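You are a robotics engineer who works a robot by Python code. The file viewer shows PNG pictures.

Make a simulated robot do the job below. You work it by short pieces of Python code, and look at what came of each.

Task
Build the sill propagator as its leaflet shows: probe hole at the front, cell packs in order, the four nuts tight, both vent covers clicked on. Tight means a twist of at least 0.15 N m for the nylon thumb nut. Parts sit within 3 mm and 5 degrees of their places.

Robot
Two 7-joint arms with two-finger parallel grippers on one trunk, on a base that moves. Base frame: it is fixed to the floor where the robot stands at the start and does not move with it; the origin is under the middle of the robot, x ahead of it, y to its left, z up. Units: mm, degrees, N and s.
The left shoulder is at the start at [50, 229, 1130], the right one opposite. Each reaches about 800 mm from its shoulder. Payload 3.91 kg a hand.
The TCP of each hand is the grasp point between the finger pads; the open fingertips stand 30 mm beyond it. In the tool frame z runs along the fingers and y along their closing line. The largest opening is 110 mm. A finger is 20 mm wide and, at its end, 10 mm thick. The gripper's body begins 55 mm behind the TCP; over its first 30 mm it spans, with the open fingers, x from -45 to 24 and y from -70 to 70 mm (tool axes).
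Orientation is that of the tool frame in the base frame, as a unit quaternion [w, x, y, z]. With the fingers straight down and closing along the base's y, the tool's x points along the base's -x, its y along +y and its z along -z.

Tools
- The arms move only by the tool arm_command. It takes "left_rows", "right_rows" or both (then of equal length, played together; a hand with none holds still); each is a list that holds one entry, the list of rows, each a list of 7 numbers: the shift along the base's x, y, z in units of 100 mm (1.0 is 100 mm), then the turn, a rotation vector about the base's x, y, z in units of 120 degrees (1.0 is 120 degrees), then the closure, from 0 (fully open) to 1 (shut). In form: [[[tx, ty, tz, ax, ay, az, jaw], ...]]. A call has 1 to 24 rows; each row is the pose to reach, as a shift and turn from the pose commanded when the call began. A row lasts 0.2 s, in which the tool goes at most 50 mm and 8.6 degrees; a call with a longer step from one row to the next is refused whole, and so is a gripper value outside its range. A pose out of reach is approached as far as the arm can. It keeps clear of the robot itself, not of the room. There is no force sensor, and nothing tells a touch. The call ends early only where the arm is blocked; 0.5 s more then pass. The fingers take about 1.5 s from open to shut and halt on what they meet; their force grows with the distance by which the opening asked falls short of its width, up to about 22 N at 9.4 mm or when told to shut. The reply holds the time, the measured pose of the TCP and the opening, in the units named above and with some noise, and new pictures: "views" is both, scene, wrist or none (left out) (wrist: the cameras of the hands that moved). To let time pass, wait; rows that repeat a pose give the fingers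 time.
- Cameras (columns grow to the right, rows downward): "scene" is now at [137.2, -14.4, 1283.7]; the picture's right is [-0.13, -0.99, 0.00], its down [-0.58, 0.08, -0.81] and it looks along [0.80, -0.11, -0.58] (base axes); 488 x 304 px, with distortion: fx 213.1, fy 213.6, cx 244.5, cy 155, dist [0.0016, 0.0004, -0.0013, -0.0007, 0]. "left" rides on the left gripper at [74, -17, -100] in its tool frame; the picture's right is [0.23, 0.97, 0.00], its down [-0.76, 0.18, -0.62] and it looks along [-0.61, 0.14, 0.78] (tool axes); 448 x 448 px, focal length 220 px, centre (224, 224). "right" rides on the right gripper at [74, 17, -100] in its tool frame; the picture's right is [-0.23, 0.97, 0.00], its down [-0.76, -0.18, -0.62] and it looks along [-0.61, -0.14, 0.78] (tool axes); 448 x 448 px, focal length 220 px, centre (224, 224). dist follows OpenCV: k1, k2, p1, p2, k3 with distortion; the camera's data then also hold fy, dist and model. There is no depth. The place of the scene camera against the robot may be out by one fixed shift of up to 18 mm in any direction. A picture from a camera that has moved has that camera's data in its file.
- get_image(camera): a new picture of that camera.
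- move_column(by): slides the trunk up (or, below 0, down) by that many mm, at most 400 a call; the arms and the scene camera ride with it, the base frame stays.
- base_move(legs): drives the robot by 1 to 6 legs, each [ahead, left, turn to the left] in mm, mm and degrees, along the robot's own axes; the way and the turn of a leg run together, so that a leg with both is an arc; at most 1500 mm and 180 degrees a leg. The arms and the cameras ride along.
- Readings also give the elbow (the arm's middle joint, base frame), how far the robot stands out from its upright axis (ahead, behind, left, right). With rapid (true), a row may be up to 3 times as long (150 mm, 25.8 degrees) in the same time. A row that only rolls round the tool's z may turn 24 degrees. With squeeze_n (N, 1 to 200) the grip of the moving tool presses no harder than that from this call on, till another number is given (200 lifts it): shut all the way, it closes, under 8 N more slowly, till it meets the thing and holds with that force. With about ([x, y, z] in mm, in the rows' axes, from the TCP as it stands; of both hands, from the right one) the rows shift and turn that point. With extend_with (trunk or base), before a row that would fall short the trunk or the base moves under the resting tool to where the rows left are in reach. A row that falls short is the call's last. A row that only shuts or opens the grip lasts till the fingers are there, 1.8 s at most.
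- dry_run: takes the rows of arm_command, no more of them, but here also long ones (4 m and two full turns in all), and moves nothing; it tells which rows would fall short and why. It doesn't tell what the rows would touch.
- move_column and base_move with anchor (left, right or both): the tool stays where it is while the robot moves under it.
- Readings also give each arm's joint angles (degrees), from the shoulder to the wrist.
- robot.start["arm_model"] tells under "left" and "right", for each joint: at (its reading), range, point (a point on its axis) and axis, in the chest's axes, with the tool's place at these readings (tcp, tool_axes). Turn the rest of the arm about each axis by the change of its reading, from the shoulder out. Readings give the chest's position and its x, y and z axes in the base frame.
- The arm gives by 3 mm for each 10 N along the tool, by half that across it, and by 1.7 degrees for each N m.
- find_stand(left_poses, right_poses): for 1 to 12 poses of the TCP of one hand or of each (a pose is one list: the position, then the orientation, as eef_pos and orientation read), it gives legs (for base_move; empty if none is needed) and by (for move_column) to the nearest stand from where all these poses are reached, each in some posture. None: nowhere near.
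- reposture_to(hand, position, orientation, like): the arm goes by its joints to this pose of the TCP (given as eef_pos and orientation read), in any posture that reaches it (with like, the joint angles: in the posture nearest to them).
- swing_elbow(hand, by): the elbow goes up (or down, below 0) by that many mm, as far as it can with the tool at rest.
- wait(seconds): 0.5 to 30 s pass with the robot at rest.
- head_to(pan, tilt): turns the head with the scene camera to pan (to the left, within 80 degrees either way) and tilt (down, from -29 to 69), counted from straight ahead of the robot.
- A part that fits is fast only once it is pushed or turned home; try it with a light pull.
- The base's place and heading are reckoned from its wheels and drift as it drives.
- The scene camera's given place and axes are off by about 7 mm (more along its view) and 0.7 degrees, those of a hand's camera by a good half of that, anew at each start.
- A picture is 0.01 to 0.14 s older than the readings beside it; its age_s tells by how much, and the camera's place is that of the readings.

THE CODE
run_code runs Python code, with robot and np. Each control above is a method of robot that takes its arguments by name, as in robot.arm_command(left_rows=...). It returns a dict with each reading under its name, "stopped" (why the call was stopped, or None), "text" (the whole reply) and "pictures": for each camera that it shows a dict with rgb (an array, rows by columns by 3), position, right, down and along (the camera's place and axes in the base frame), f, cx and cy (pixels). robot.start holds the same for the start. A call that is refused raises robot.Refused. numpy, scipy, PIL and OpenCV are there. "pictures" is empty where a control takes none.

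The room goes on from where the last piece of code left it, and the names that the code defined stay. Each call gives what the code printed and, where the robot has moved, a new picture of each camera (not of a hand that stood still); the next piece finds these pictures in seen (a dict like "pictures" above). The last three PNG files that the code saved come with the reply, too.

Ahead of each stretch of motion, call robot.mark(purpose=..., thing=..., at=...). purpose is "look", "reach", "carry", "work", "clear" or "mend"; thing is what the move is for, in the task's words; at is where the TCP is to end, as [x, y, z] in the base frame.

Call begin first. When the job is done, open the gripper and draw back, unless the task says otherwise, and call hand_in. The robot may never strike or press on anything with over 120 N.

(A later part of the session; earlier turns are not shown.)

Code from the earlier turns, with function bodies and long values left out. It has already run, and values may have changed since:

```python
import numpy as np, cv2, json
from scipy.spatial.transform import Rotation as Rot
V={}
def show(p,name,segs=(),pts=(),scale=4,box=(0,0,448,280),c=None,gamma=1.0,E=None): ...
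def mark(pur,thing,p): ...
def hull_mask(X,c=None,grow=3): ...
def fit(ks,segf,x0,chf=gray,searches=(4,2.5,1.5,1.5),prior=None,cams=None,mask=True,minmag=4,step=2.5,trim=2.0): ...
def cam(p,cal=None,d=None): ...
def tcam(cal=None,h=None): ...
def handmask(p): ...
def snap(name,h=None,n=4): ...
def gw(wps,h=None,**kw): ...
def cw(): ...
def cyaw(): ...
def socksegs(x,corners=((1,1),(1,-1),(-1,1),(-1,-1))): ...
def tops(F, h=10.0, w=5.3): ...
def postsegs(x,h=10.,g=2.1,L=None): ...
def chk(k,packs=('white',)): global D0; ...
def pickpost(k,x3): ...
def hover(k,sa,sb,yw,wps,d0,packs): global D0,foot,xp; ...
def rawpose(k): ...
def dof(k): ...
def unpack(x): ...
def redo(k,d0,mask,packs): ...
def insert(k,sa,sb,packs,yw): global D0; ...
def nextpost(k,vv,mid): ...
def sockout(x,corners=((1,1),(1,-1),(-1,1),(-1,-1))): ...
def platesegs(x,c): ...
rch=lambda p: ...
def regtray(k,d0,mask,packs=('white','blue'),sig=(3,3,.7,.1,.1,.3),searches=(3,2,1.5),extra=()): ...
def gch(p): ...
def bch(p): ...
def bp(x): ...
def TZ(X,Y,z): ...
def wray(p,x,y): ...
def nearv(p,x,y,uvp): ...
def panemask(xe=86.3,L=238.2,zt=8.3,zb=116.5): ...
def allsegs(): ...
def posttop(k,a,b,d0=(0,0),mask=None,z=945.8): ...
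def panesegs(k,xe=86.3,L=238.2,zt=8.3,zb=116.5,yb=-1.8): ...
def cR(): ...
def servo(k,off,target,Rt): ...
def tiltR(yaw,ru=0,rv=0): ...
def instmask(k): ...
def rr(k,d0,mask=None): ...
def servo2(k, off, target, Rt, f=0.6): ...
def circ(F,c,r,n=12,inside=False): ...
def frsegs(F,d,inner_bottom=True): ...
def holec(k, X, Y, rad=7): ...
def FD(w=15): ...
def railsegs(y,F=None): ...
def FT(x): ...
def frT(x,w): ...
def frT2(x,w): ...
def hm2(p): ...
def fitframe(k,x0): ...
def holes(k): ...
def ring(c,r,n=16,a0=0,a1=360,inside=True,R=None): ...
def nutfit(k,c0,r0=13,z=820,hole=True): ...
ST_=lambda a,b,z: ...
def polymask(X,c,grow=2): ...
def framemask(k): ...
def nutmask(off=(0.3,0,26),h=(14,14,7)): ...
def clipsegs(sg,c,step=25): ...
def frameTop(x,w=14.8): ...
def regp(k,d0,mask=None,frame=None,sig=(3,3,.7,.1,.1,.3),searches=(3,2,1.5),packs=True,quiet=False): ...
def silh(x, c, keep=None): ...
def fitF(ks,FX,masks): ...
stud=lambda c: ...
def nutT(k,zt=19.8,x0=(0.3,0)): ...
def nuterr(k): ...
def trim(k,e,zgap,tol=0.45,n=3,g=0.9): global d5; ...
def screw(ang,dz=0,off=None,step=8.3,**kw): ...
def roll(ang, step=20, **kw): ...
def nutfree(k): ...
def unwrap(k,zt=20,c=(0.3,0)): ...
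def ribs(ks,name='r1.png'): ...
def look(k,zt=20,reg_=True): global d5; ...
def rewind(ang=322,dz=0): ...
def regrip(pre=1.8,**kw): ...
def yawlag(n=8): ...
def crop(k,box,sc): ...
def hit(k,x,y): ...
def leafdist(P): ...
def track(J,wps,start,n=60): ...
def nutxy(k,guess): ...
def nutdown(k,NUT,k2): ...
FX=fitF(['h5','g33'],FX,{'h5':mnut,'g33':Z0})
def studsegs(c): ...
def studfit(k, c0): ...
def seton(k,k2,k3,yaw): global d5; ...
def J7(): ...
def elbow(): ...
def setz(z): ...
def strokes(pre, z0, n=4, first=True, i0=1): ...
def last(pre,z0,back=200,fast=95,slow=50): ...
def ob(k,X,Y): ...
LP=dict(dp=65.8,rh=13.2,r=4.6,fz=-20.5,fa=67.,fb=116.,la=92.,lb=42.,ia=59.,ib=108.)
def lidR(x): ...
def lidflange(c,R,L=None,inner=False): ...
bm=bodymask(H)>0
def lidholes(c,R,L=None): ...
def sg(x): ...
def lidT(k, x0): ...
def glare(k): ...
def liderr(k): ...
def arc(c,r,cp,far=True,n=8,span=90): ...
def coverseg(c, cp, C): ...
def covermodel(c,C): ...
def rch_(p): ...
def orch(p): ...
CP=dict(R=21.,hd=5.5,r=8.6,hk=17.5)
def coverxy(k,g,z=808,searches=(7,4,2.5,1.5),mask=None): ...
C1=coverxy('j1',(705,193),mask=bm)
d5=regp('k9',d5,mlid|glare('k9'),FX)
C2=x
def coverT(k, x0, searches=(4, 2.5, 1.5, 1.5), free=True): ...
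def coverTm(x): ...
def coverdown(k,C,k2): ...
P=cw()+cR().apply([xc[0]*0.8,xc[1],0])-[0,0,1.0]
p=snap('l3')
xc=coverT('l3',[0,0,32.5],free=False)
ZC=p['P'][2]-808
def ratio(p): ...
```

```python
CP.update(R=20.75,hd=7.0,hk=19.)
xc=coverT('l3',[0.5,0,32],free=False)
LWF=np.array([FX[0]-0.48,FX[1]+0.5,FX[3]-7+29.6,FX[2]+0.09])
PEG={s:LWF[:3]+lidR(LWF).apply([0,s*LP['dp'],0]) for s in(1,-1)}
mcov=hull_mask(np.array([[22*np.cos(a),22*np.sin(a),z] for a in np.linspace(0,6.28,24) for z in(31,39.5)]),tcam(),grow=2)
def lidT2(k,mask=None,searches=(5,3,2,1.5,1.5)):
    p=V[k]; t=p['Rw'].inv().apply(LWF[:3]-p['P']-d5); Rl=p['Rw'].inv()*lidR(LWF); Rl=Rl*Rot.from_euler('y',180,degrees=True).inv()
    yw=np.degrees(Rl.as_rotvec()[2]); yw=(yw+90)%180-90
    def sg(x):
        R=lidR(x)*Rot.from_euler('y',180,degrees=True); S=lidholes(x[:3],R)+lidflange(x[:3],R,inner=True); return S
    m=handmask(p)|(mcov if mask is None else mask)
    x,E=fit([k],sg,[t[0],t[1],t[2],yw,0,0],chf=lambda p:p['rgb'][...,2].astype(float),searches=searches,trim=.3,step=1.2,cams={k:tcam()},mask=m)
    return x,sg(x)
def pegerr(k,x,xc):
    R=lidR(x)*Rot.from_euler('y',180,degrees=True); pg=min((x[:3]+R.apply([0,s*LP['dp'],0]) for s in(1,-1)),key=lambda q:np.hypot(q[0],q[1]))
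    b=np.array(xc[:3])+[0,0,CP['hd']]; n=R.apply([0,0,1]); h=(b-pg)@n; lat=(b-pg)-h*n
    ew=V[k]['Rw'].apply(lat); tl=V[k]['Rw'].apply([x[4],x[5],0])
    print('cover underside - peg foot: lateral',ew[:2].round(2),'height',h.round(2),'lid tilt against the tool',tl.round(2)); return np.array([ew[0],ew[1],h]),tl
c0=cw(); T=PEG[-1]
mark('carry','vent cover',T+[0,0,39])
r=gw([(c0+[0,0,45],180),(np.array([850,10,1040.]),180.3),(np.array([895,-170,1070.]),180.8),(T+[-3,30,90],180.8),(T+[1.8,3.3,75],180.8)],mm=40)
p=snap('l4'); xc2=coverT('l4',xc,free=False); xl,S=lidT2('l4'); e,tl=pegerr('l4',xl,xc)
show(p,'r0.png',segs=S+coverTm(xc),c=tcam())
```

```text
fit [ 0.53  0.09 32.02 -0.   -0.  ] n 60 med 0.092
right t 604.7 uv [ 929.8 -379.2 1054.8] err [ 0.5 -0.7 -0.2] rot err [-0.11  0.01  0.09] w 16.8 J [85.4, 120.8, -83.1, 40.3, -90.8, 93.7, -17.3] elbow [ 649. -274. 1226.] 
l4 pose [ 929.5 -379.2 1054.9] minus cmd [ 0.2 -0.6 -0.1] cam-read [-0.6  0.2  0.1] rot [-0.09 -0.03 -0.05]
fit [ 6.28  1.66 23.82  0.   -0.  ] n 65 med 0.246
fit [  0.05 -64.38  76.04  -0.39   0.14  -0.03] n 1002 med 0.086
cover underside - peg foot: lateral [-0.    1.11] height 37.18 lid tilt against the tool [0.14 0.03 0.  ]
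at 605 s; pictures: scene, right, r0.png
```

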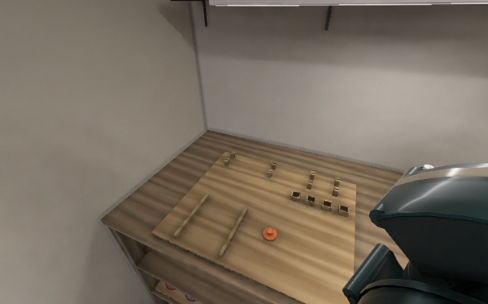

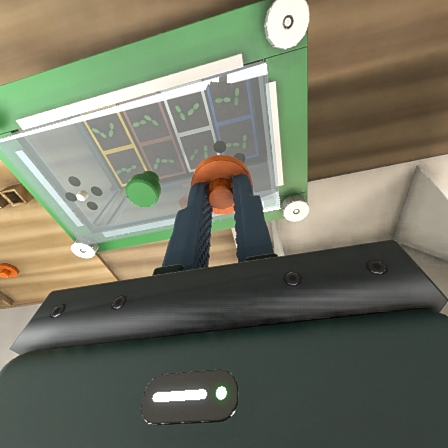

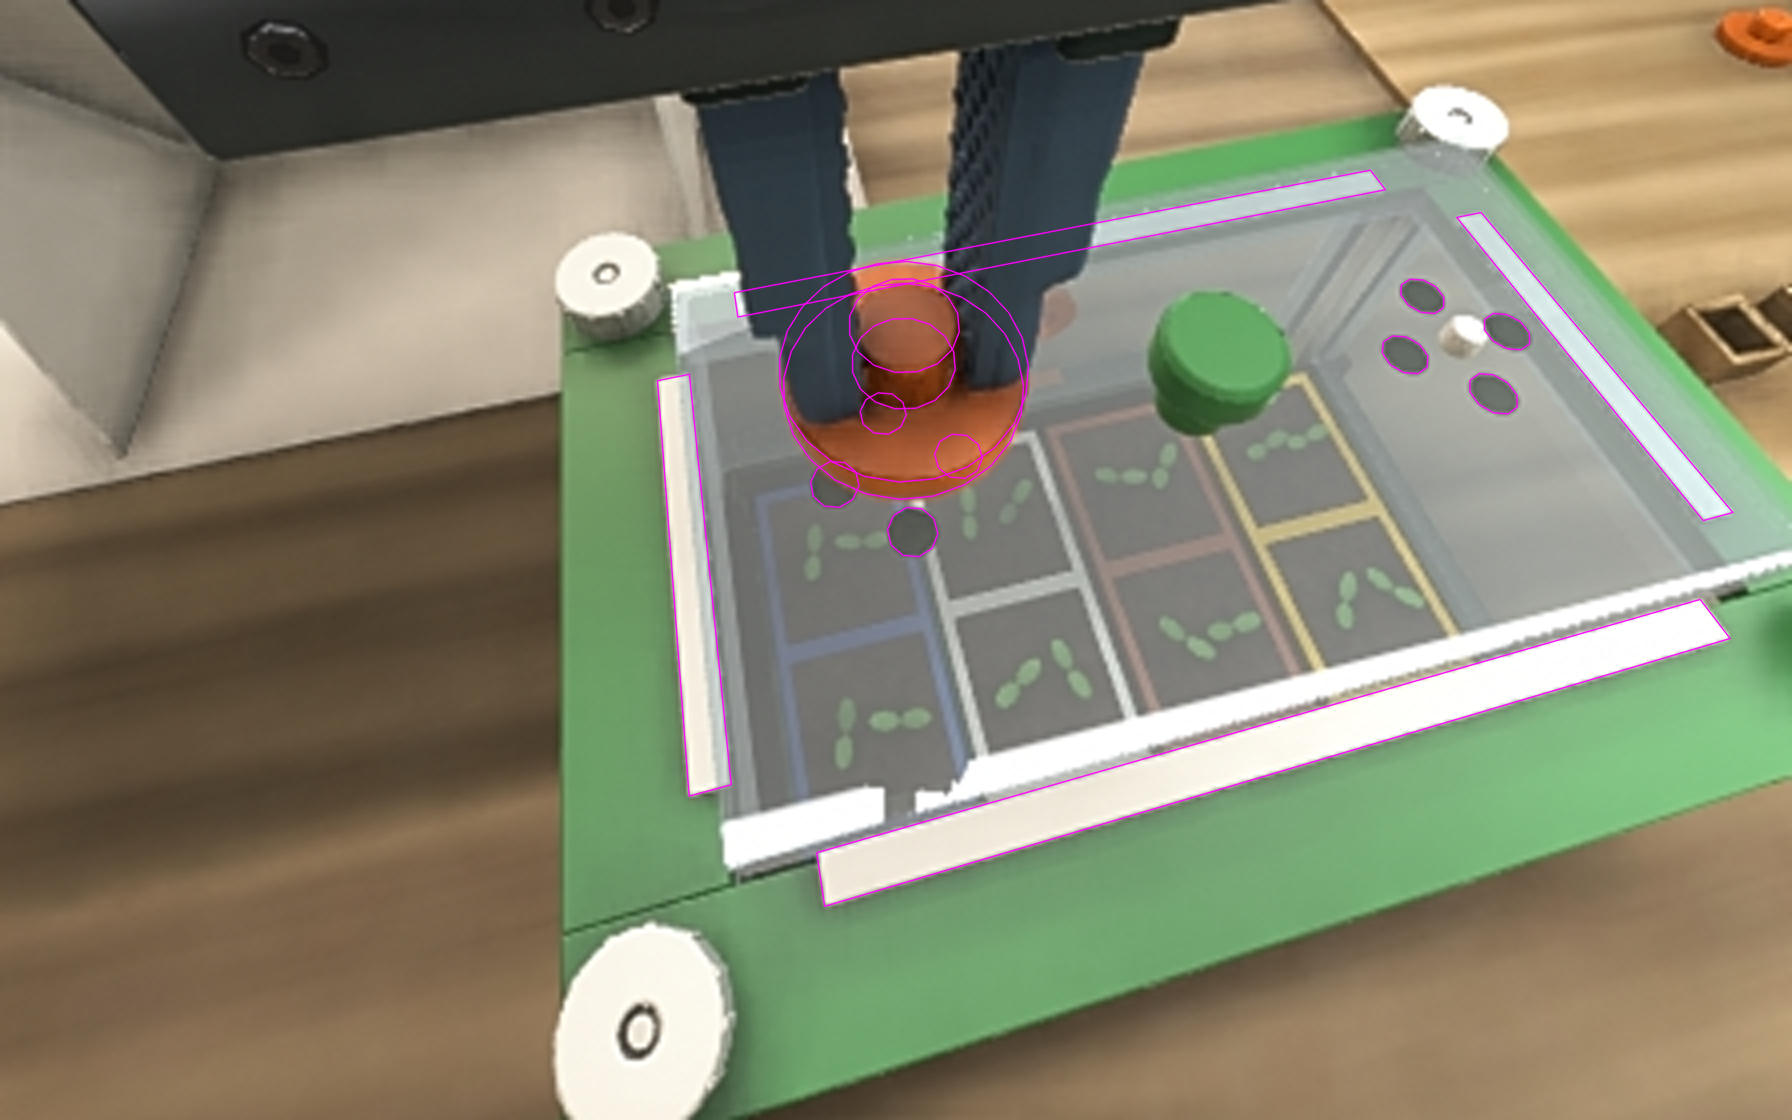

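```python
r=gw([(cw()-[e[0],e[1],e[2]-9.0],cR())],mm=8,hold=2)
p=snap('l5'); xl,S=lidT2('l5'); e,tl=pegerr('l5',xl,xc)
show(p,'r0.png',segs=S+coverTm(xc),c=tcam(),scale=10,box=(165,135,280,240))
# peg size from the picture taken while holding the lid
xk=[-0.3,-0.14,34.6,0.18,-0.03,0.06]; Rk=lidR(xk)*Rot.from_euler('y',180,degrees=True); Sg=[]
for s in(1,-1):
    pg=np.array(xk[:3])+Rk.apply([0,s*LP['dp'],0]); Sg+=ring(pg,4,12)+ring(pg-[0,0,5.5],3.2,12)
show(V['k3'],'r1.png',segs=Sg,c=tcam(),scale=22,box=(305,152,345,190))
```

```text
right t 606.2 uv [ 929.9 -382.1 1027.4] err [ 0.6 -2.5  0.6] rot err [-0.11  0.01  0.09] w 16.8 J [90.8, 120.8, -88.2, 40.2, -92.3, 91.3, -17.6] elbow [ 648. -274. 1210.] 
l5 pose [ 929.3 -381.8 1025.8] minus cmd [ 0.  -2.2 -1. ] cam-read [-1.2  0.7 -3.2] rot [-0.11  0.04 -0.03]
fit [  0.08 -66.27  46.84  -0.39   0.12  -0.05] n 1020 med 0.099
cover underside - peg foot: lateral [ 0.01 -0.86] height 7.96 lid tilt against the tool [ 0.12  0.05 -0.  ]
at 606 s; pictures: scene, right, r0.png, r1.png
```

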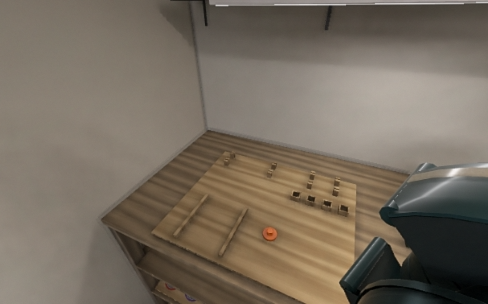

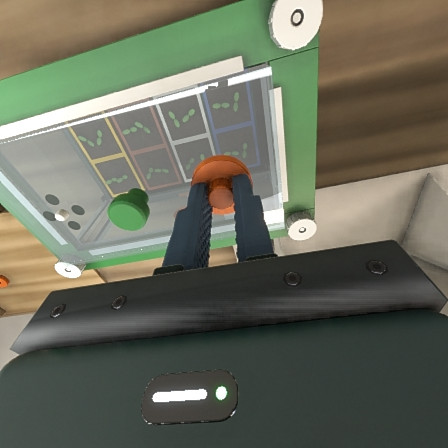

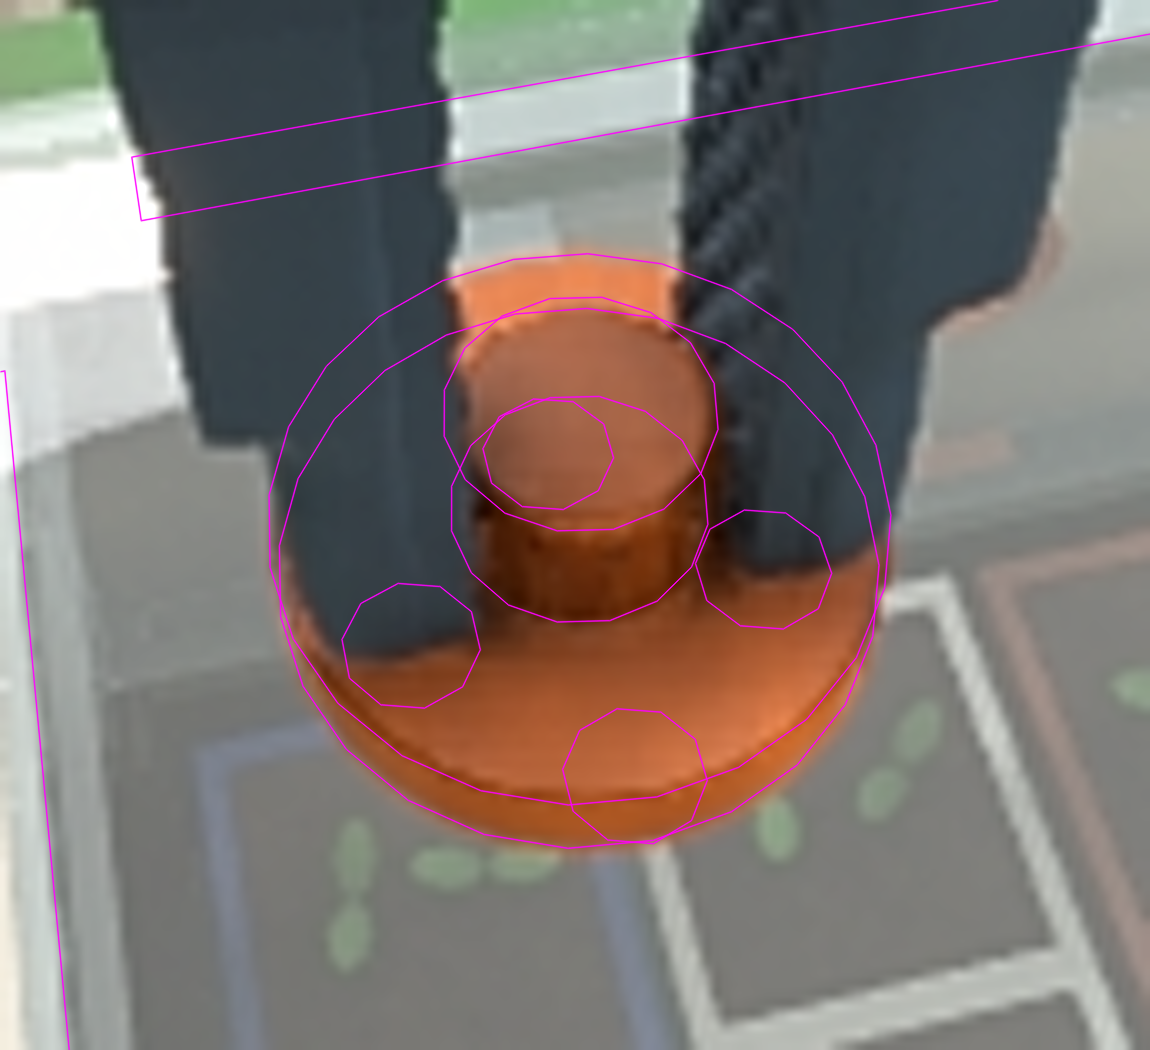

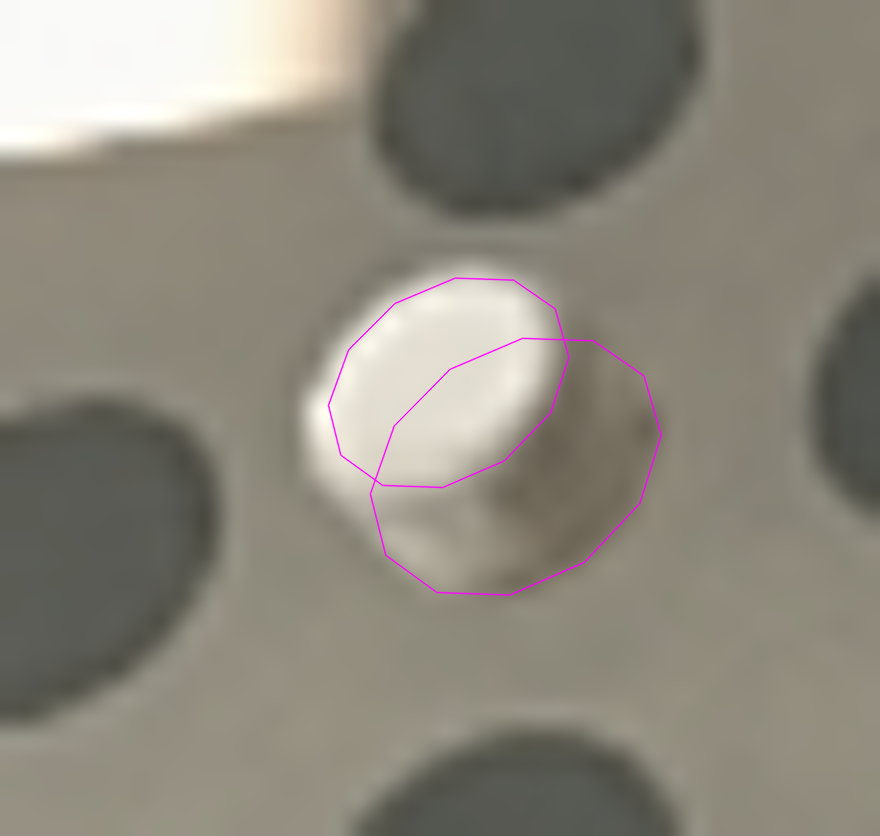

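```python
c0=cw()-[0.8*e[0],0.8*e[1],0]
r=gw([(c0-[0,0,0.5],cR())],mm=2,hold=1,quiet=True)
p=snap('l6'); xl,S=lidT2('l6'); e,tl=pegerr('l6',xl,xc)
if np.hypot(e[0],e[1])<0.65:
    c0=cw()-[0.5*e[0],0.5*e[1],0]
    mark('work','vent cover',c0-[0,0,e[2]])
    r=gw([(c0-[0,0,e[2]+3.6],cR())],mm=2.0,hold=1)
    p=snap('l7'); xl,S=lidT2('l7'); e,tl=pegerr('l7',xl,xc)
show(p,'r0.png',segs=coverTm(xc),c=tcam(),scale=10,box=(165,135,280,240))
```

```text
l6 pose [ 929.8 -381.  1026.2] minus cmd [ 0.5 -2.1 -0.2] cam-read [ 0.7 -0.2 -0.3] rot [-0.14 -0.04  0.  ]
fit [ -0.41 -64.93  46.83  -0.39   0.11  -0.01] n 1002 med 0.092
cover underside - peg foot: lateral [0.49 0.49] height 7.94 lid tilt against the tool [0.11 0.02 0.  ]
at 607 s; pictures: scene, r0.png
```

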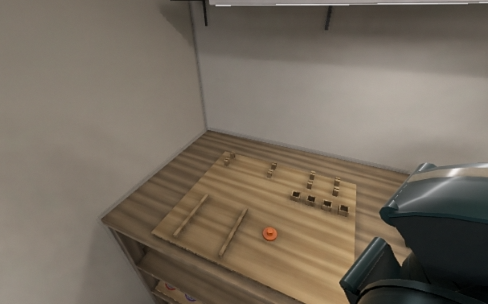

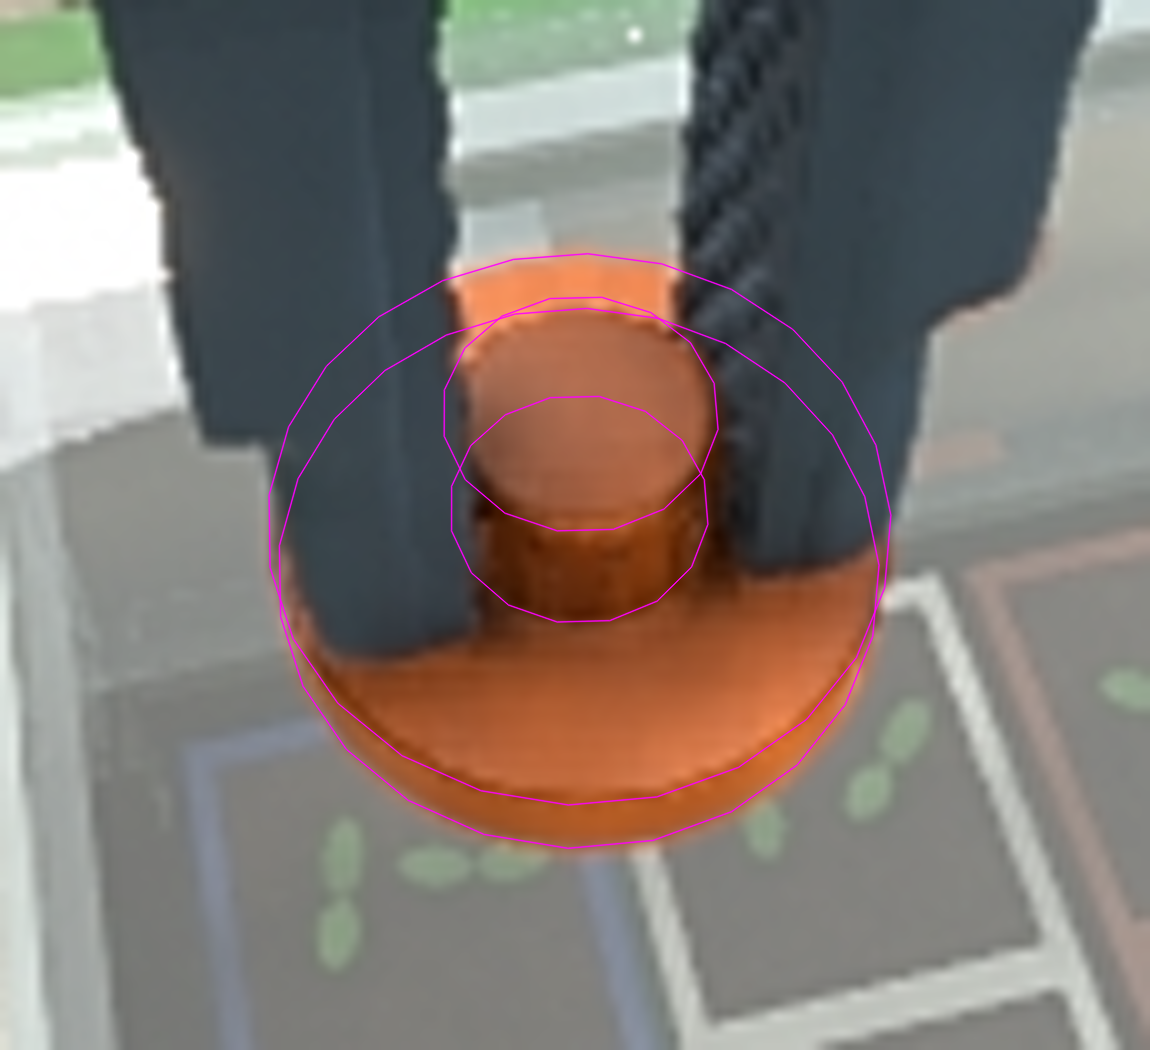

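```python
c0=cw()-[0.7*e[0],0.7*e[1],0]
mark('work','vent cover',c0-[0,0,e[2]])
r=gw([(c0-[0,0,1.0],cR()),(c0-[0,0,e[2]+3.6],cR())],mm=2.0,hold=1)
p=snap('l7'); xl,S=lidT2('l7'); e,tl=pegerr('l7',xl,xc)
show(p,'r0.png',segs=coverTm(xc),c=tcam(),scale=10,box=(165,135,280,240))
```

```text
right t 608.6 uv [ 928.6 -380.9 1020.1] err [-0.4 -1.6  5.3] rot err [-0.11  0.01  0.09] w 16.8 J [92.0, 120.7, -89.9, 40.1, -92.1, 90.3, -17.5] elbow [ 649. -277. 1203.] 
l7 pose [ 929.2 -380.5 1019.2] minus cmd [ 0.2 -1.2  4.4] cam-read [ 1.3  0.8 -1.9] rot [-0.09 -0.11 -0.1 ]
fit [ -0.   -65.65  40.18  -0.38   0.15  -0.2 ] n 997 med 0.097
cover underside - peg foot: lateral [ 0.1  -0.25] height 1.34 lid tilt against the tool [ 0.15  0.2  -0.  ]
at 609 s; pictures: scene, right, r0.png
```

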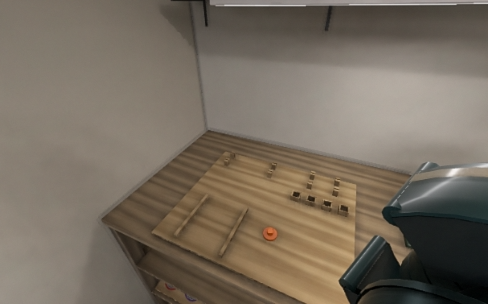

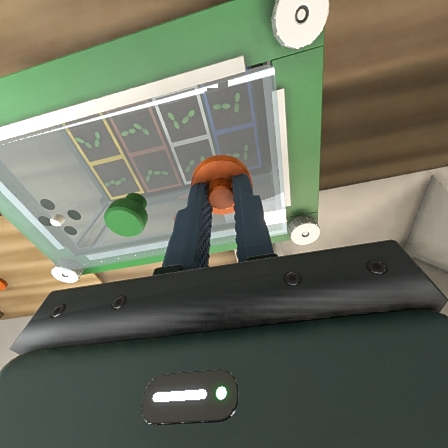

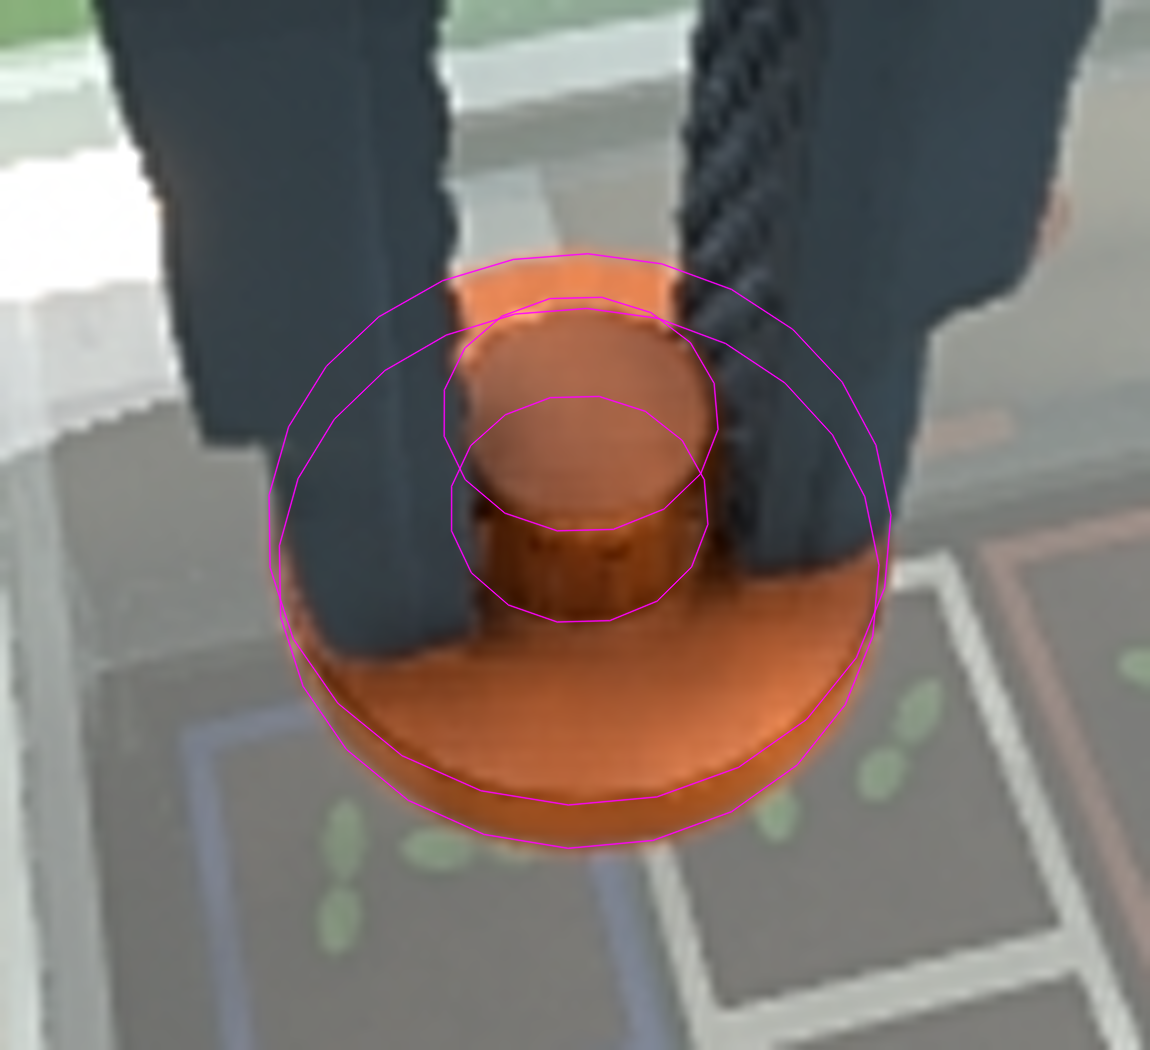

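```python
r=gw([(cw()-[0,0,4.5],cR())],mm=1.5,hold=1)
p=snap('l8'); xl,S=lidT2('l8'); e,tl=pegerr('l8',xl,xc)
def covedge(k):
    # silhouette of the held cover (near lower arc, far upper arc): how far it has slid along the tool
    cp=tcam()['position']
    def sg(x): 
        c=np.array([xc[0]+x[1],xc[1],xc[2]+x[0]]); return arc(c+[0,0,CP['hd']],CP['R'],cp,False,span=55)
    x,E=fit([k],sg,[0,0],chf=ratio,searches=(2.5,1.5,1.5),trim=.3,step=1,cams={k:tcam()},mask=bm,prior=[50,.001],minmag=3); return x[0]
print([round(covedge(k),2) for k in('l5','l7','l8')])
show(p,'r0.png',segs=coverTm(xc),c=tcam(),scale=10,box=(165,135,280,240))
```

```text
right t 609.9 uv [ 928.3 -380.8 1020. ] err [-0.7 -1.6  9.7] rot err [-0.25 -0.33 -0.03] w 16.8 J [92.1, 120.8, -90.1, 40.2, -92.0, 90.0, -17.5] elbow [ 649. -276. 1207.] 
l8 pose [ 928.8 -381.3 1020. ] minus cmd [-0.2 -2.   9.7] cam-read [ 1.  -0.8 -0.1] rot [-0.16 -0.42 -0.08]
fit [ -0.03 -65.66  40.05  -0.36   0.22  -0.47] n 997 med 0.099
cover underside - peg foot: lateral [ 0.14 -0.26] height 1.29 lid tilt against the tool [0.22 0.48 0.  ]
fit [0.45 0.  ] n 60 med 0.213
fit [0.3 0. ] n 60 med 0.209
fit [0.22 0.  ] n 59 med 0.194
[np.float64(0.45), np.float64(0.3), np.float64(0.22)]
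at 610 s; pictures: scene, r0.png
```

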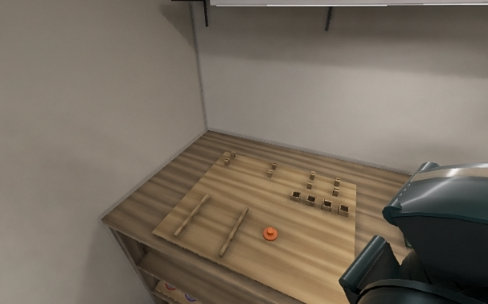

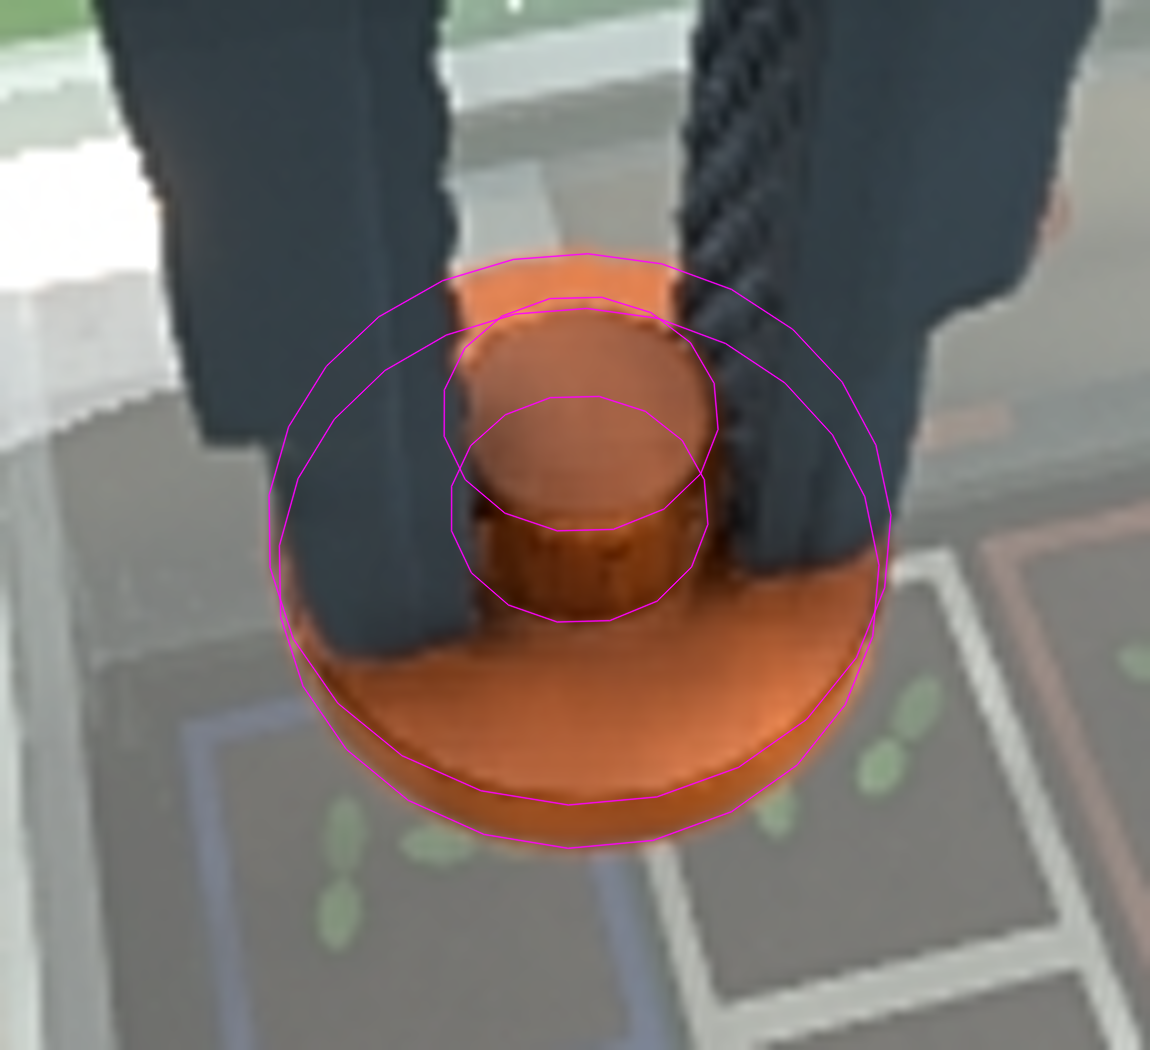

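```python
zc=V['l8']['P'][2]; c0=cw()
r=gw([(np.array([c0[0],c0[1],zc-1.0]),cR()),(np.array([c0[0],c0[1],zc+2.8]),cR())],mm=3,hold=1)
p=snap('l9'); xl,S=lidT2('l9'); e,tl=pegerr('l9',xl,xc)
# the frame in the tool's frame, before and during the pull
for k in('l8','l9'):
    d=regp(k,d5,mcov|glare(k),FX); 
show(p,'r0.png',segs=S,c=tcam())
```

```text
right t 611.4 uv [ 929.4 -380.7 1021.6] err [ 0.4 -1.4 -1.2] rot err [-0.34  0.13 -0.03] w 16.8 J [91.1, 121.0, -89.5, 40.8, -91.8, 90.5, -17.2] elbow [ 647. -274. 1208.] 
l9 pose [ 929.4 -381.5 1020.8] minus cmd [ 0.4 -2.2 -1.9] cam-read [ 0.  -1.5 -1.5] rot [-0.27  0.03 -0.03]
fit [ -0.02 -65.67  40.26  -0.37  -0.01  -0.25] n 1024 med 0.095
cover underside - peg foot: lateral [ 0.13 -0.27] height 1.24 lid tilt against the tool [-0.01  0.25 -0.  ]
regp [-2.51 -0.06 -0.34  0.08 -0.01 -0.4 ] [158, 167, 127, 136, 193] med 0.08 pose [ 926.3 -381.3 1019.6] minus cmd [-2.7 -2.   9.3] tilt [ 0.43 -0.09]
regp [-2.62 -0.26  0.38  0.09 -0.01 -0.39] [159, 165, 125, 133, 190] med 0.08 pose [ 926.8 -381.7 1021.2] minus cmd [-2.2 -2.4 -1.5] tilt [-0.02 -0.18]
at 611 s; pictures: scene, r0.png
```

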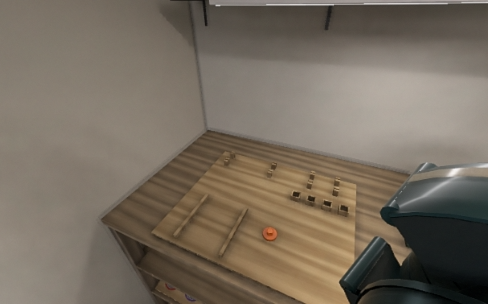

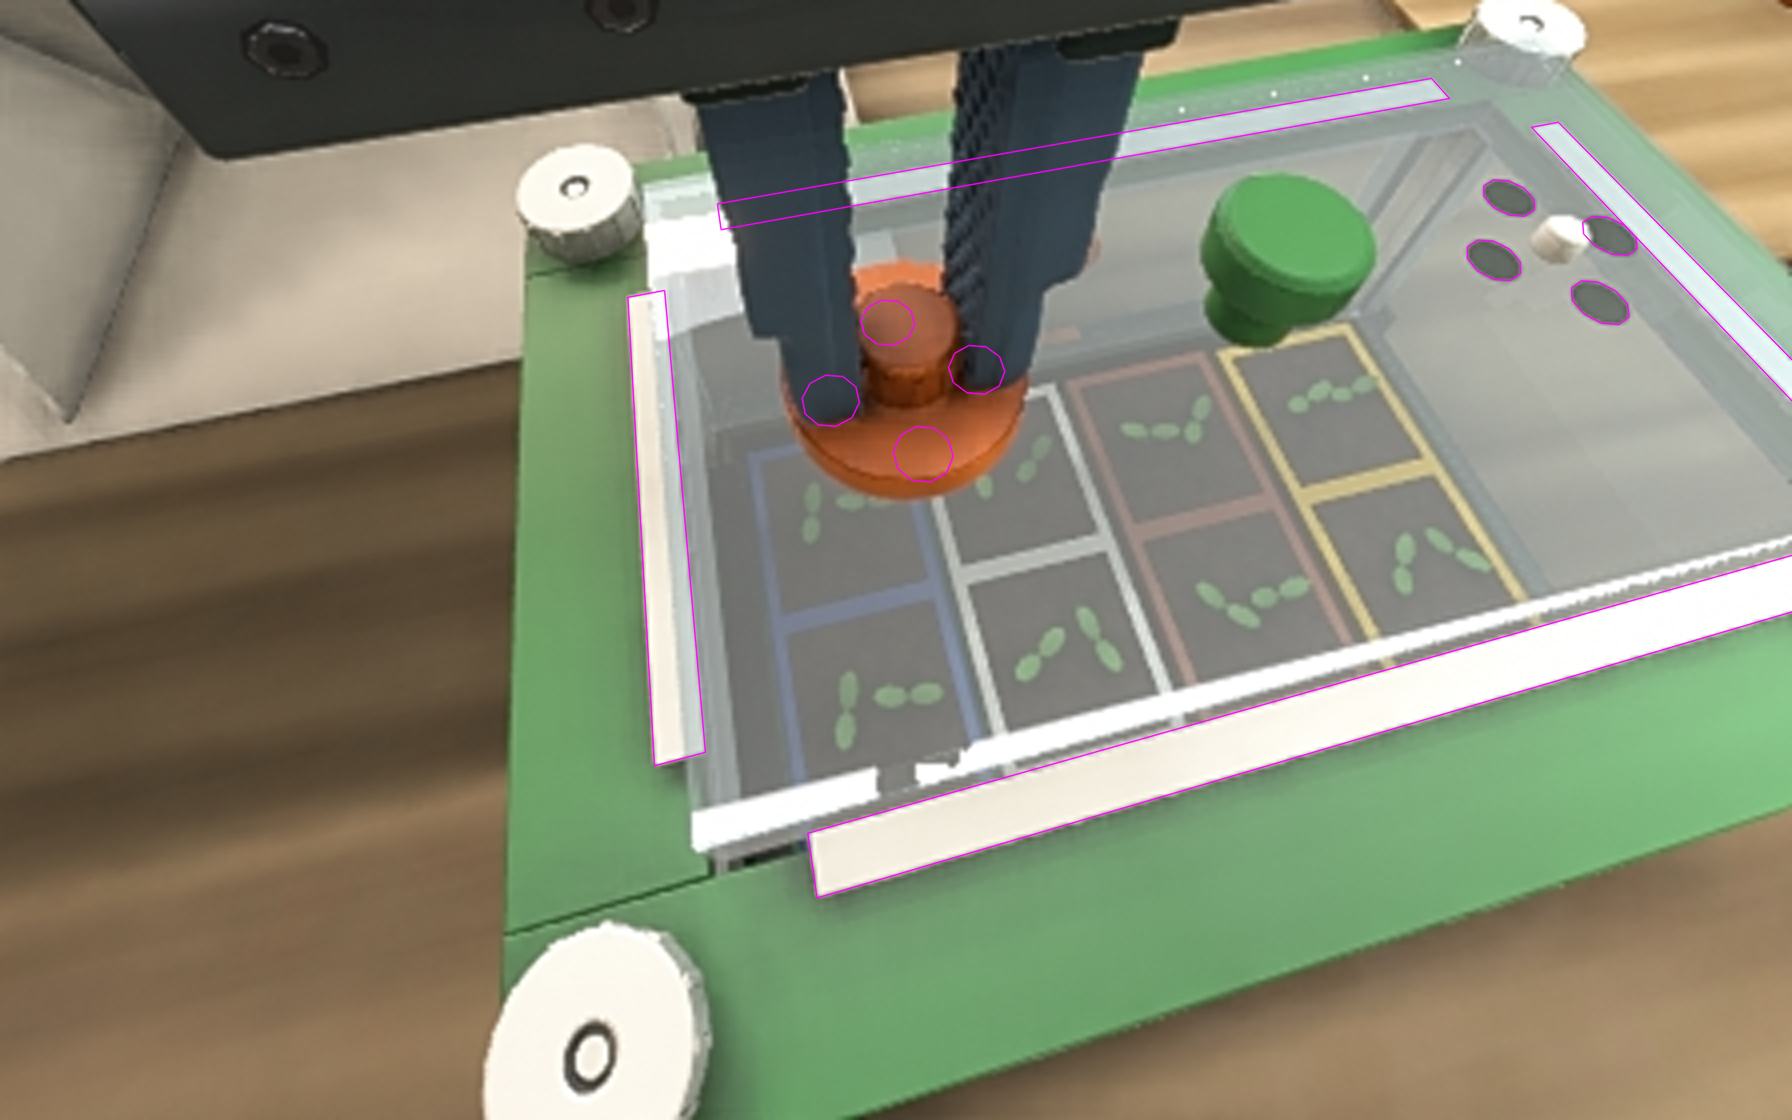

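```python
r=gw([(np.array([c0[0],c0[1],zc-2.0]),cR())],mm=2.5,hold=1)
mark('clear','vent cover',[c0[0],c0[1],zc+45])
r=gw([(np.array([c0[0],c0[1],zc+0.3]),cR(),0.68)],ease=False,hold=1,quiet=True)
p=snap('l10'); xl,S=lidT2('l10'); d5=regp('l10',d5,mcov|glare('l10'),FX); e,rv=liderr('l10')
C1=coverxy('l1',(705,193)); 
mark('reach','vent cover',[C1[0],C1[1],846])
c0=cw(); y0=cyaw()
r=gw([(c0+[0,0,35],y0),(c0+[-25,50,45],y0),(np.array([830,-110,1045.]),180),(np.array([C1[0]+12,C1[1]-28,925]),180),(np.array([C1[0],C1[1]+2,900]),180)])
p=snap('m1'); C1=coverxy('m1',C1)
show(p,'r0.png',segs=covermodel([C1[0],C1[1],808],CP),scale=10,box=(170,110,280,220))
show(V['l10'],'r1.png',segs=S,c=tcam())
```

```text
right t 612.5 uv [ 929.1 -382.1 1018.9] err [ 0.2 -2.9  0.9] rot err [-0.12 -0.11 -0.03] w 16.8 J [91.5, 120.9, -89.9, 40.3, -91.6, 90.2, -17.5] elbow [ 647. -276. 1208.] 
l10 pose [ 928.9 -380.9 1019.1] minus cmd [-0.1 -1.6 -1.2] cam-read [-1.3  0.3 -0.6] rot [-0.07 -0.25 -0.03]
fit [  0.1  -65.25  40.22  -0.33   0.13  -0.22] n 972 med 0.103
regp [-2.36  0.02  0.61  0.07  0.06 -0.39] [159, 158, 127, 131, 189] med 0.08 pose [ 926.5 -380.9 1019.7] minus cmd [-2.5 -1.6 -0.6] tilt [ 0.2 -0. ]
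lid bottom - frame top [-0.76  1.26 -7.54] rot [ 0.12  0.03 -0.  ]
fit [706.32 193.24  20.84] n 72 med 0.093
right t 617.3 uv [705.7 193.9 898.6] err [-0.6 -1.3 -1.4] rot err [ 0.11 -0.12 -0.37] w 35.5 J [82.8, 76.9, -107.0, 117.2, -103.1, 69.5, 107.1] elbow [ 770.  -77. 1197.] 
m1 pose [705.9 193.6 897.6] minus cmd [-0.4 -1.7 -2.4] cam-read [ 0.4 -0.7 -2. ] rot [ 0.15 -0.01 -0.33]
fit [705.45 193.28  20.77] n 99 med 0.1
at 617 s; pictures: scene, right, r0.png, r1.png
```

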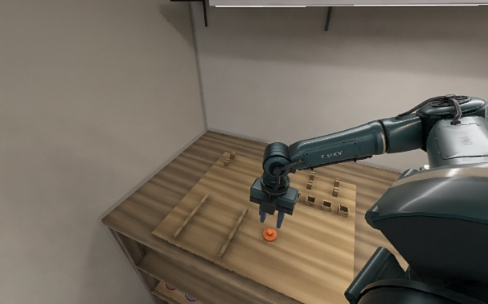

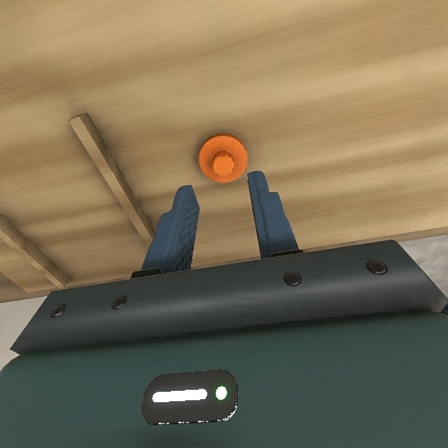

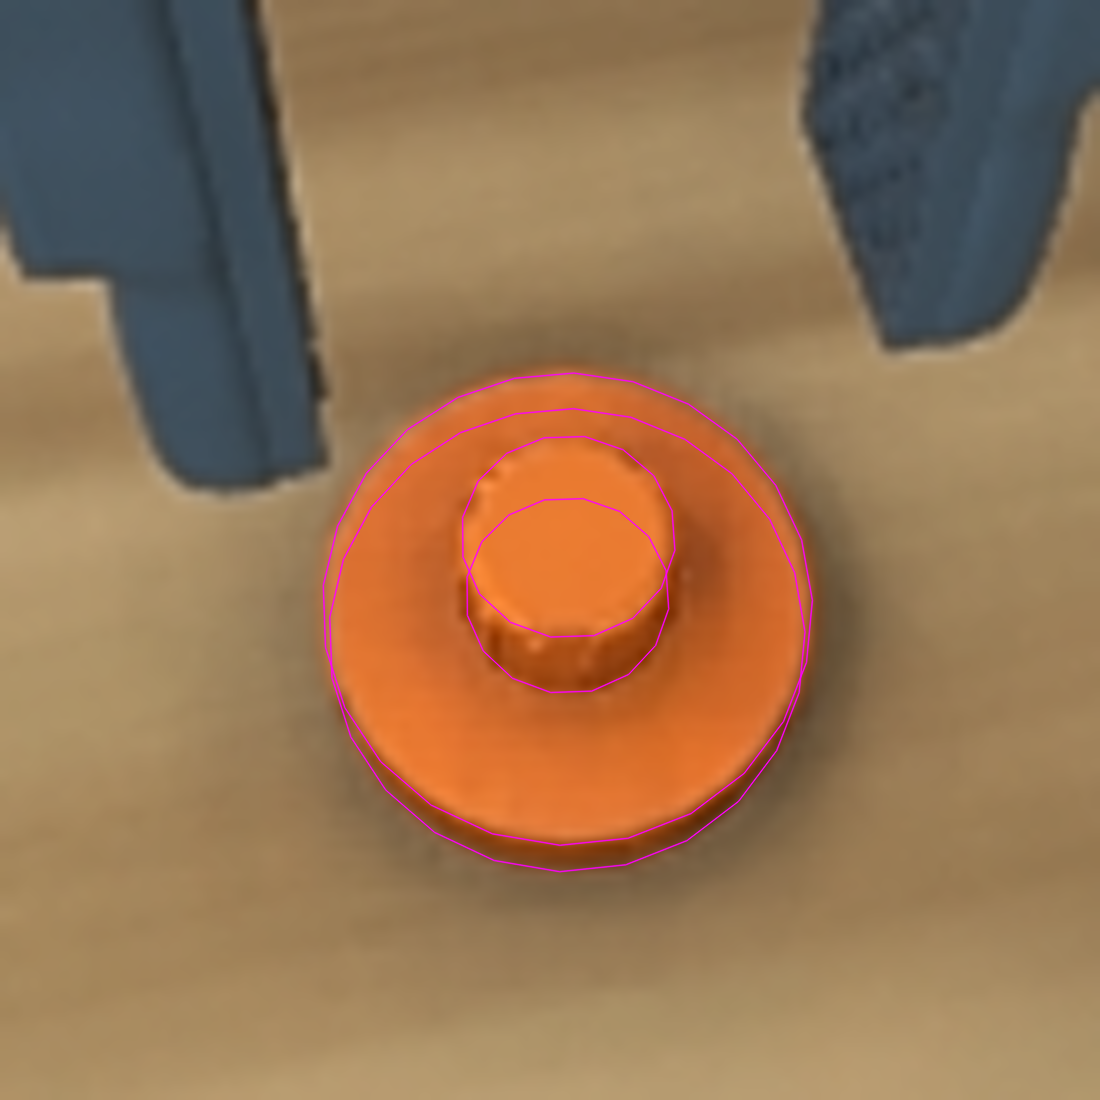

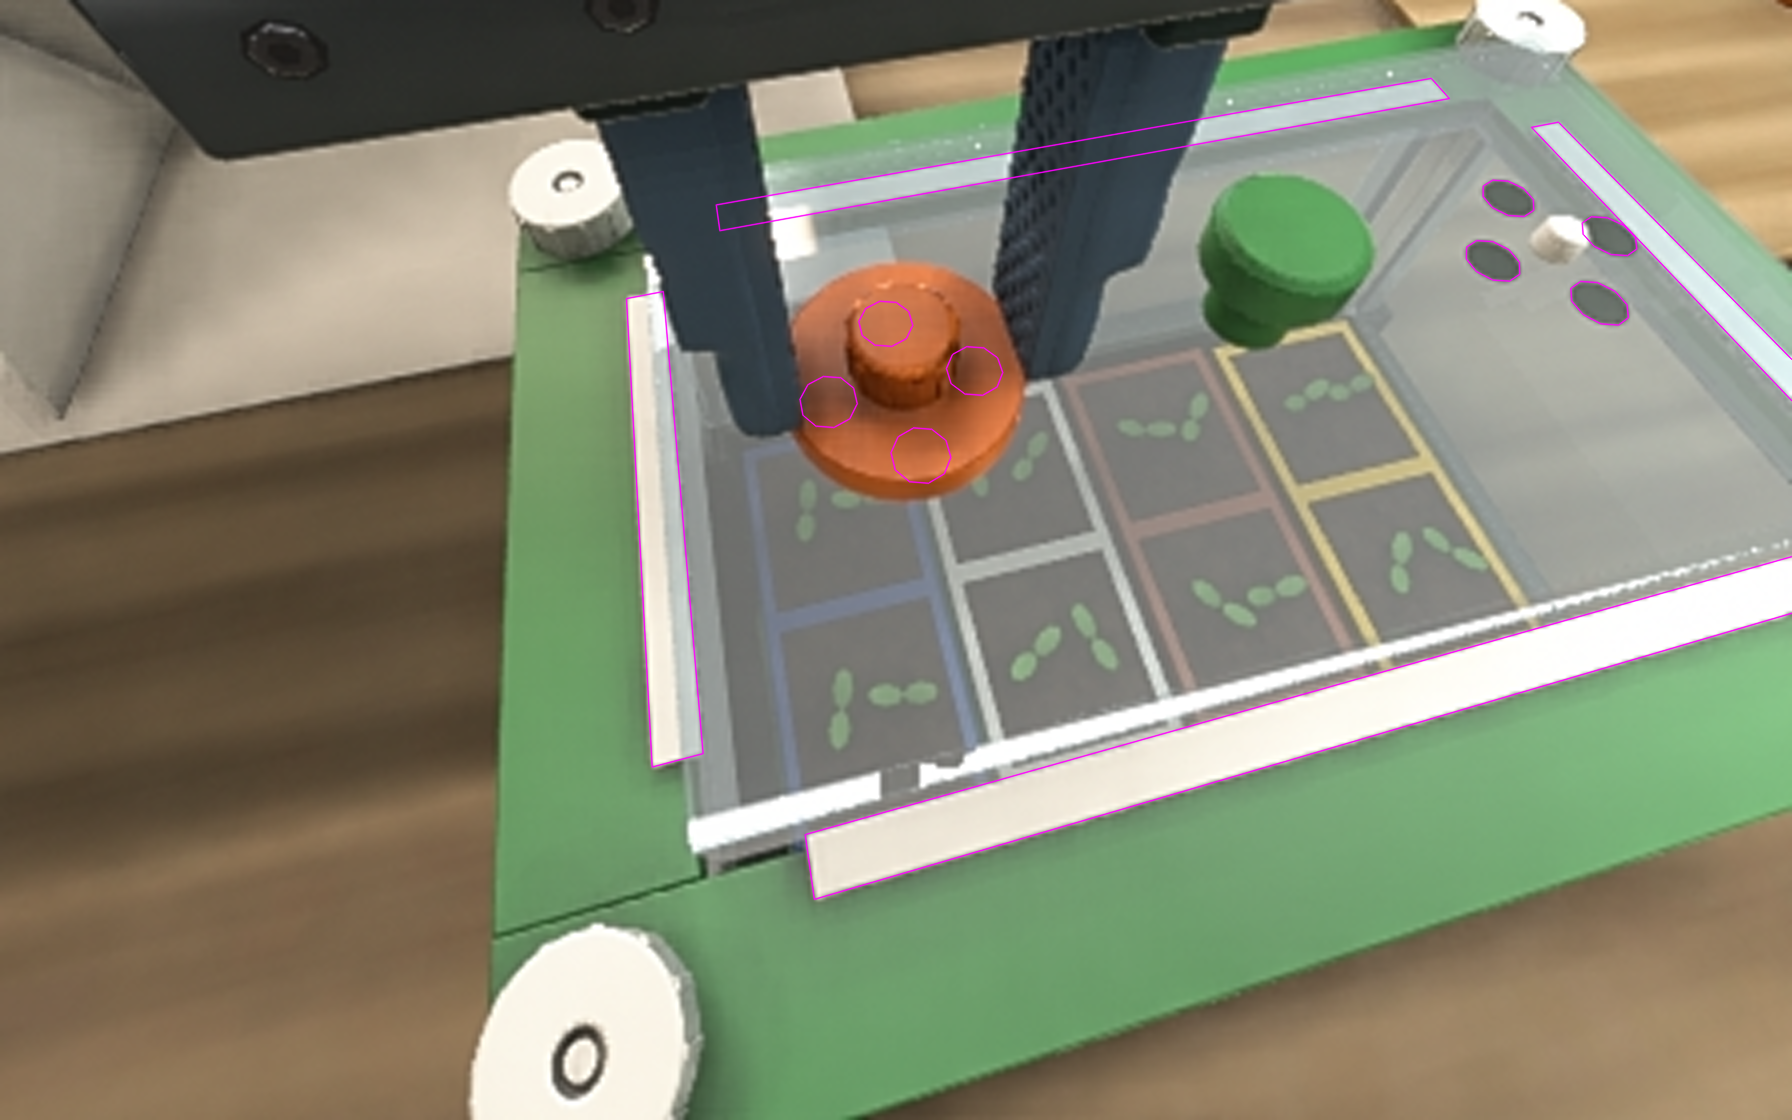

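```python
xc=coverdown('m1',C1,'m2')
if np.hypot(xc[0],xc[1])<3 and 30.5<xc[2]<35:
    P=cw()+cR().apply([xc[0]*0.8,xc[1],0])-[0,0,max(0,xc[2]-32.0)]
    r=gw([(P,cR(),1.0)],ease=False,hold=3)
    p=snap('m3'); xc=coverT('m3',[0.2,0,32],free=False); print('bottom under TCP',p['P'][2]-808)
    show(p,'r1.png',segs=coverTm(xc),c=tcam(),scale=10,box=(165,135,280,240))
```

```text
right t 618.6 uv [706.6 194.  846.5] err [ 0.8 -0.6  0.2] rot err [ 0.22 -0.13 -0.26] w 35.5 J [76.3, 73.2, -109.1, 112.1, -107.5, 61.9, 108.1] elbow [ 771.  -61. 1183.] 
m2 pose [706.9 193.7 846.7] minus cmd [ 1.1 -1.   0.4] cam-read [ 0.7 -0.7  0.5] rot [ 0.17 -0.13 -0.17]
[-1.5535319   0.47565325 33.23491436]
fit [-1.36  0.22 31.37 -0.   -0.  ] n 89 med 0.092
right t 619.5 uv [704.9 193.5 848. ] err [ 0.2 -0.9  1.7] rot err [ 0.1  -0.24 -0.14] w 16.8 J [76.2, 73.1, -109.1, 112.4, -107.8, 62.1, 108.6] elbow [ 771.  -64. 1183.] 
m3 pose [705.7 193.8 847.5] minus cmd [ 1.  -0.6  1.2] cam-read [ 1.7  0.7 -1. ] rot [ 0.25 -0.24 -0.26]
fit [ 0.62  1.78 28.52  0.    0.  ] n 48 med 0.321
bottom under TCP 39.48412096377001
at 620 s; pictures: scene, right, r0.png, r1.png
```

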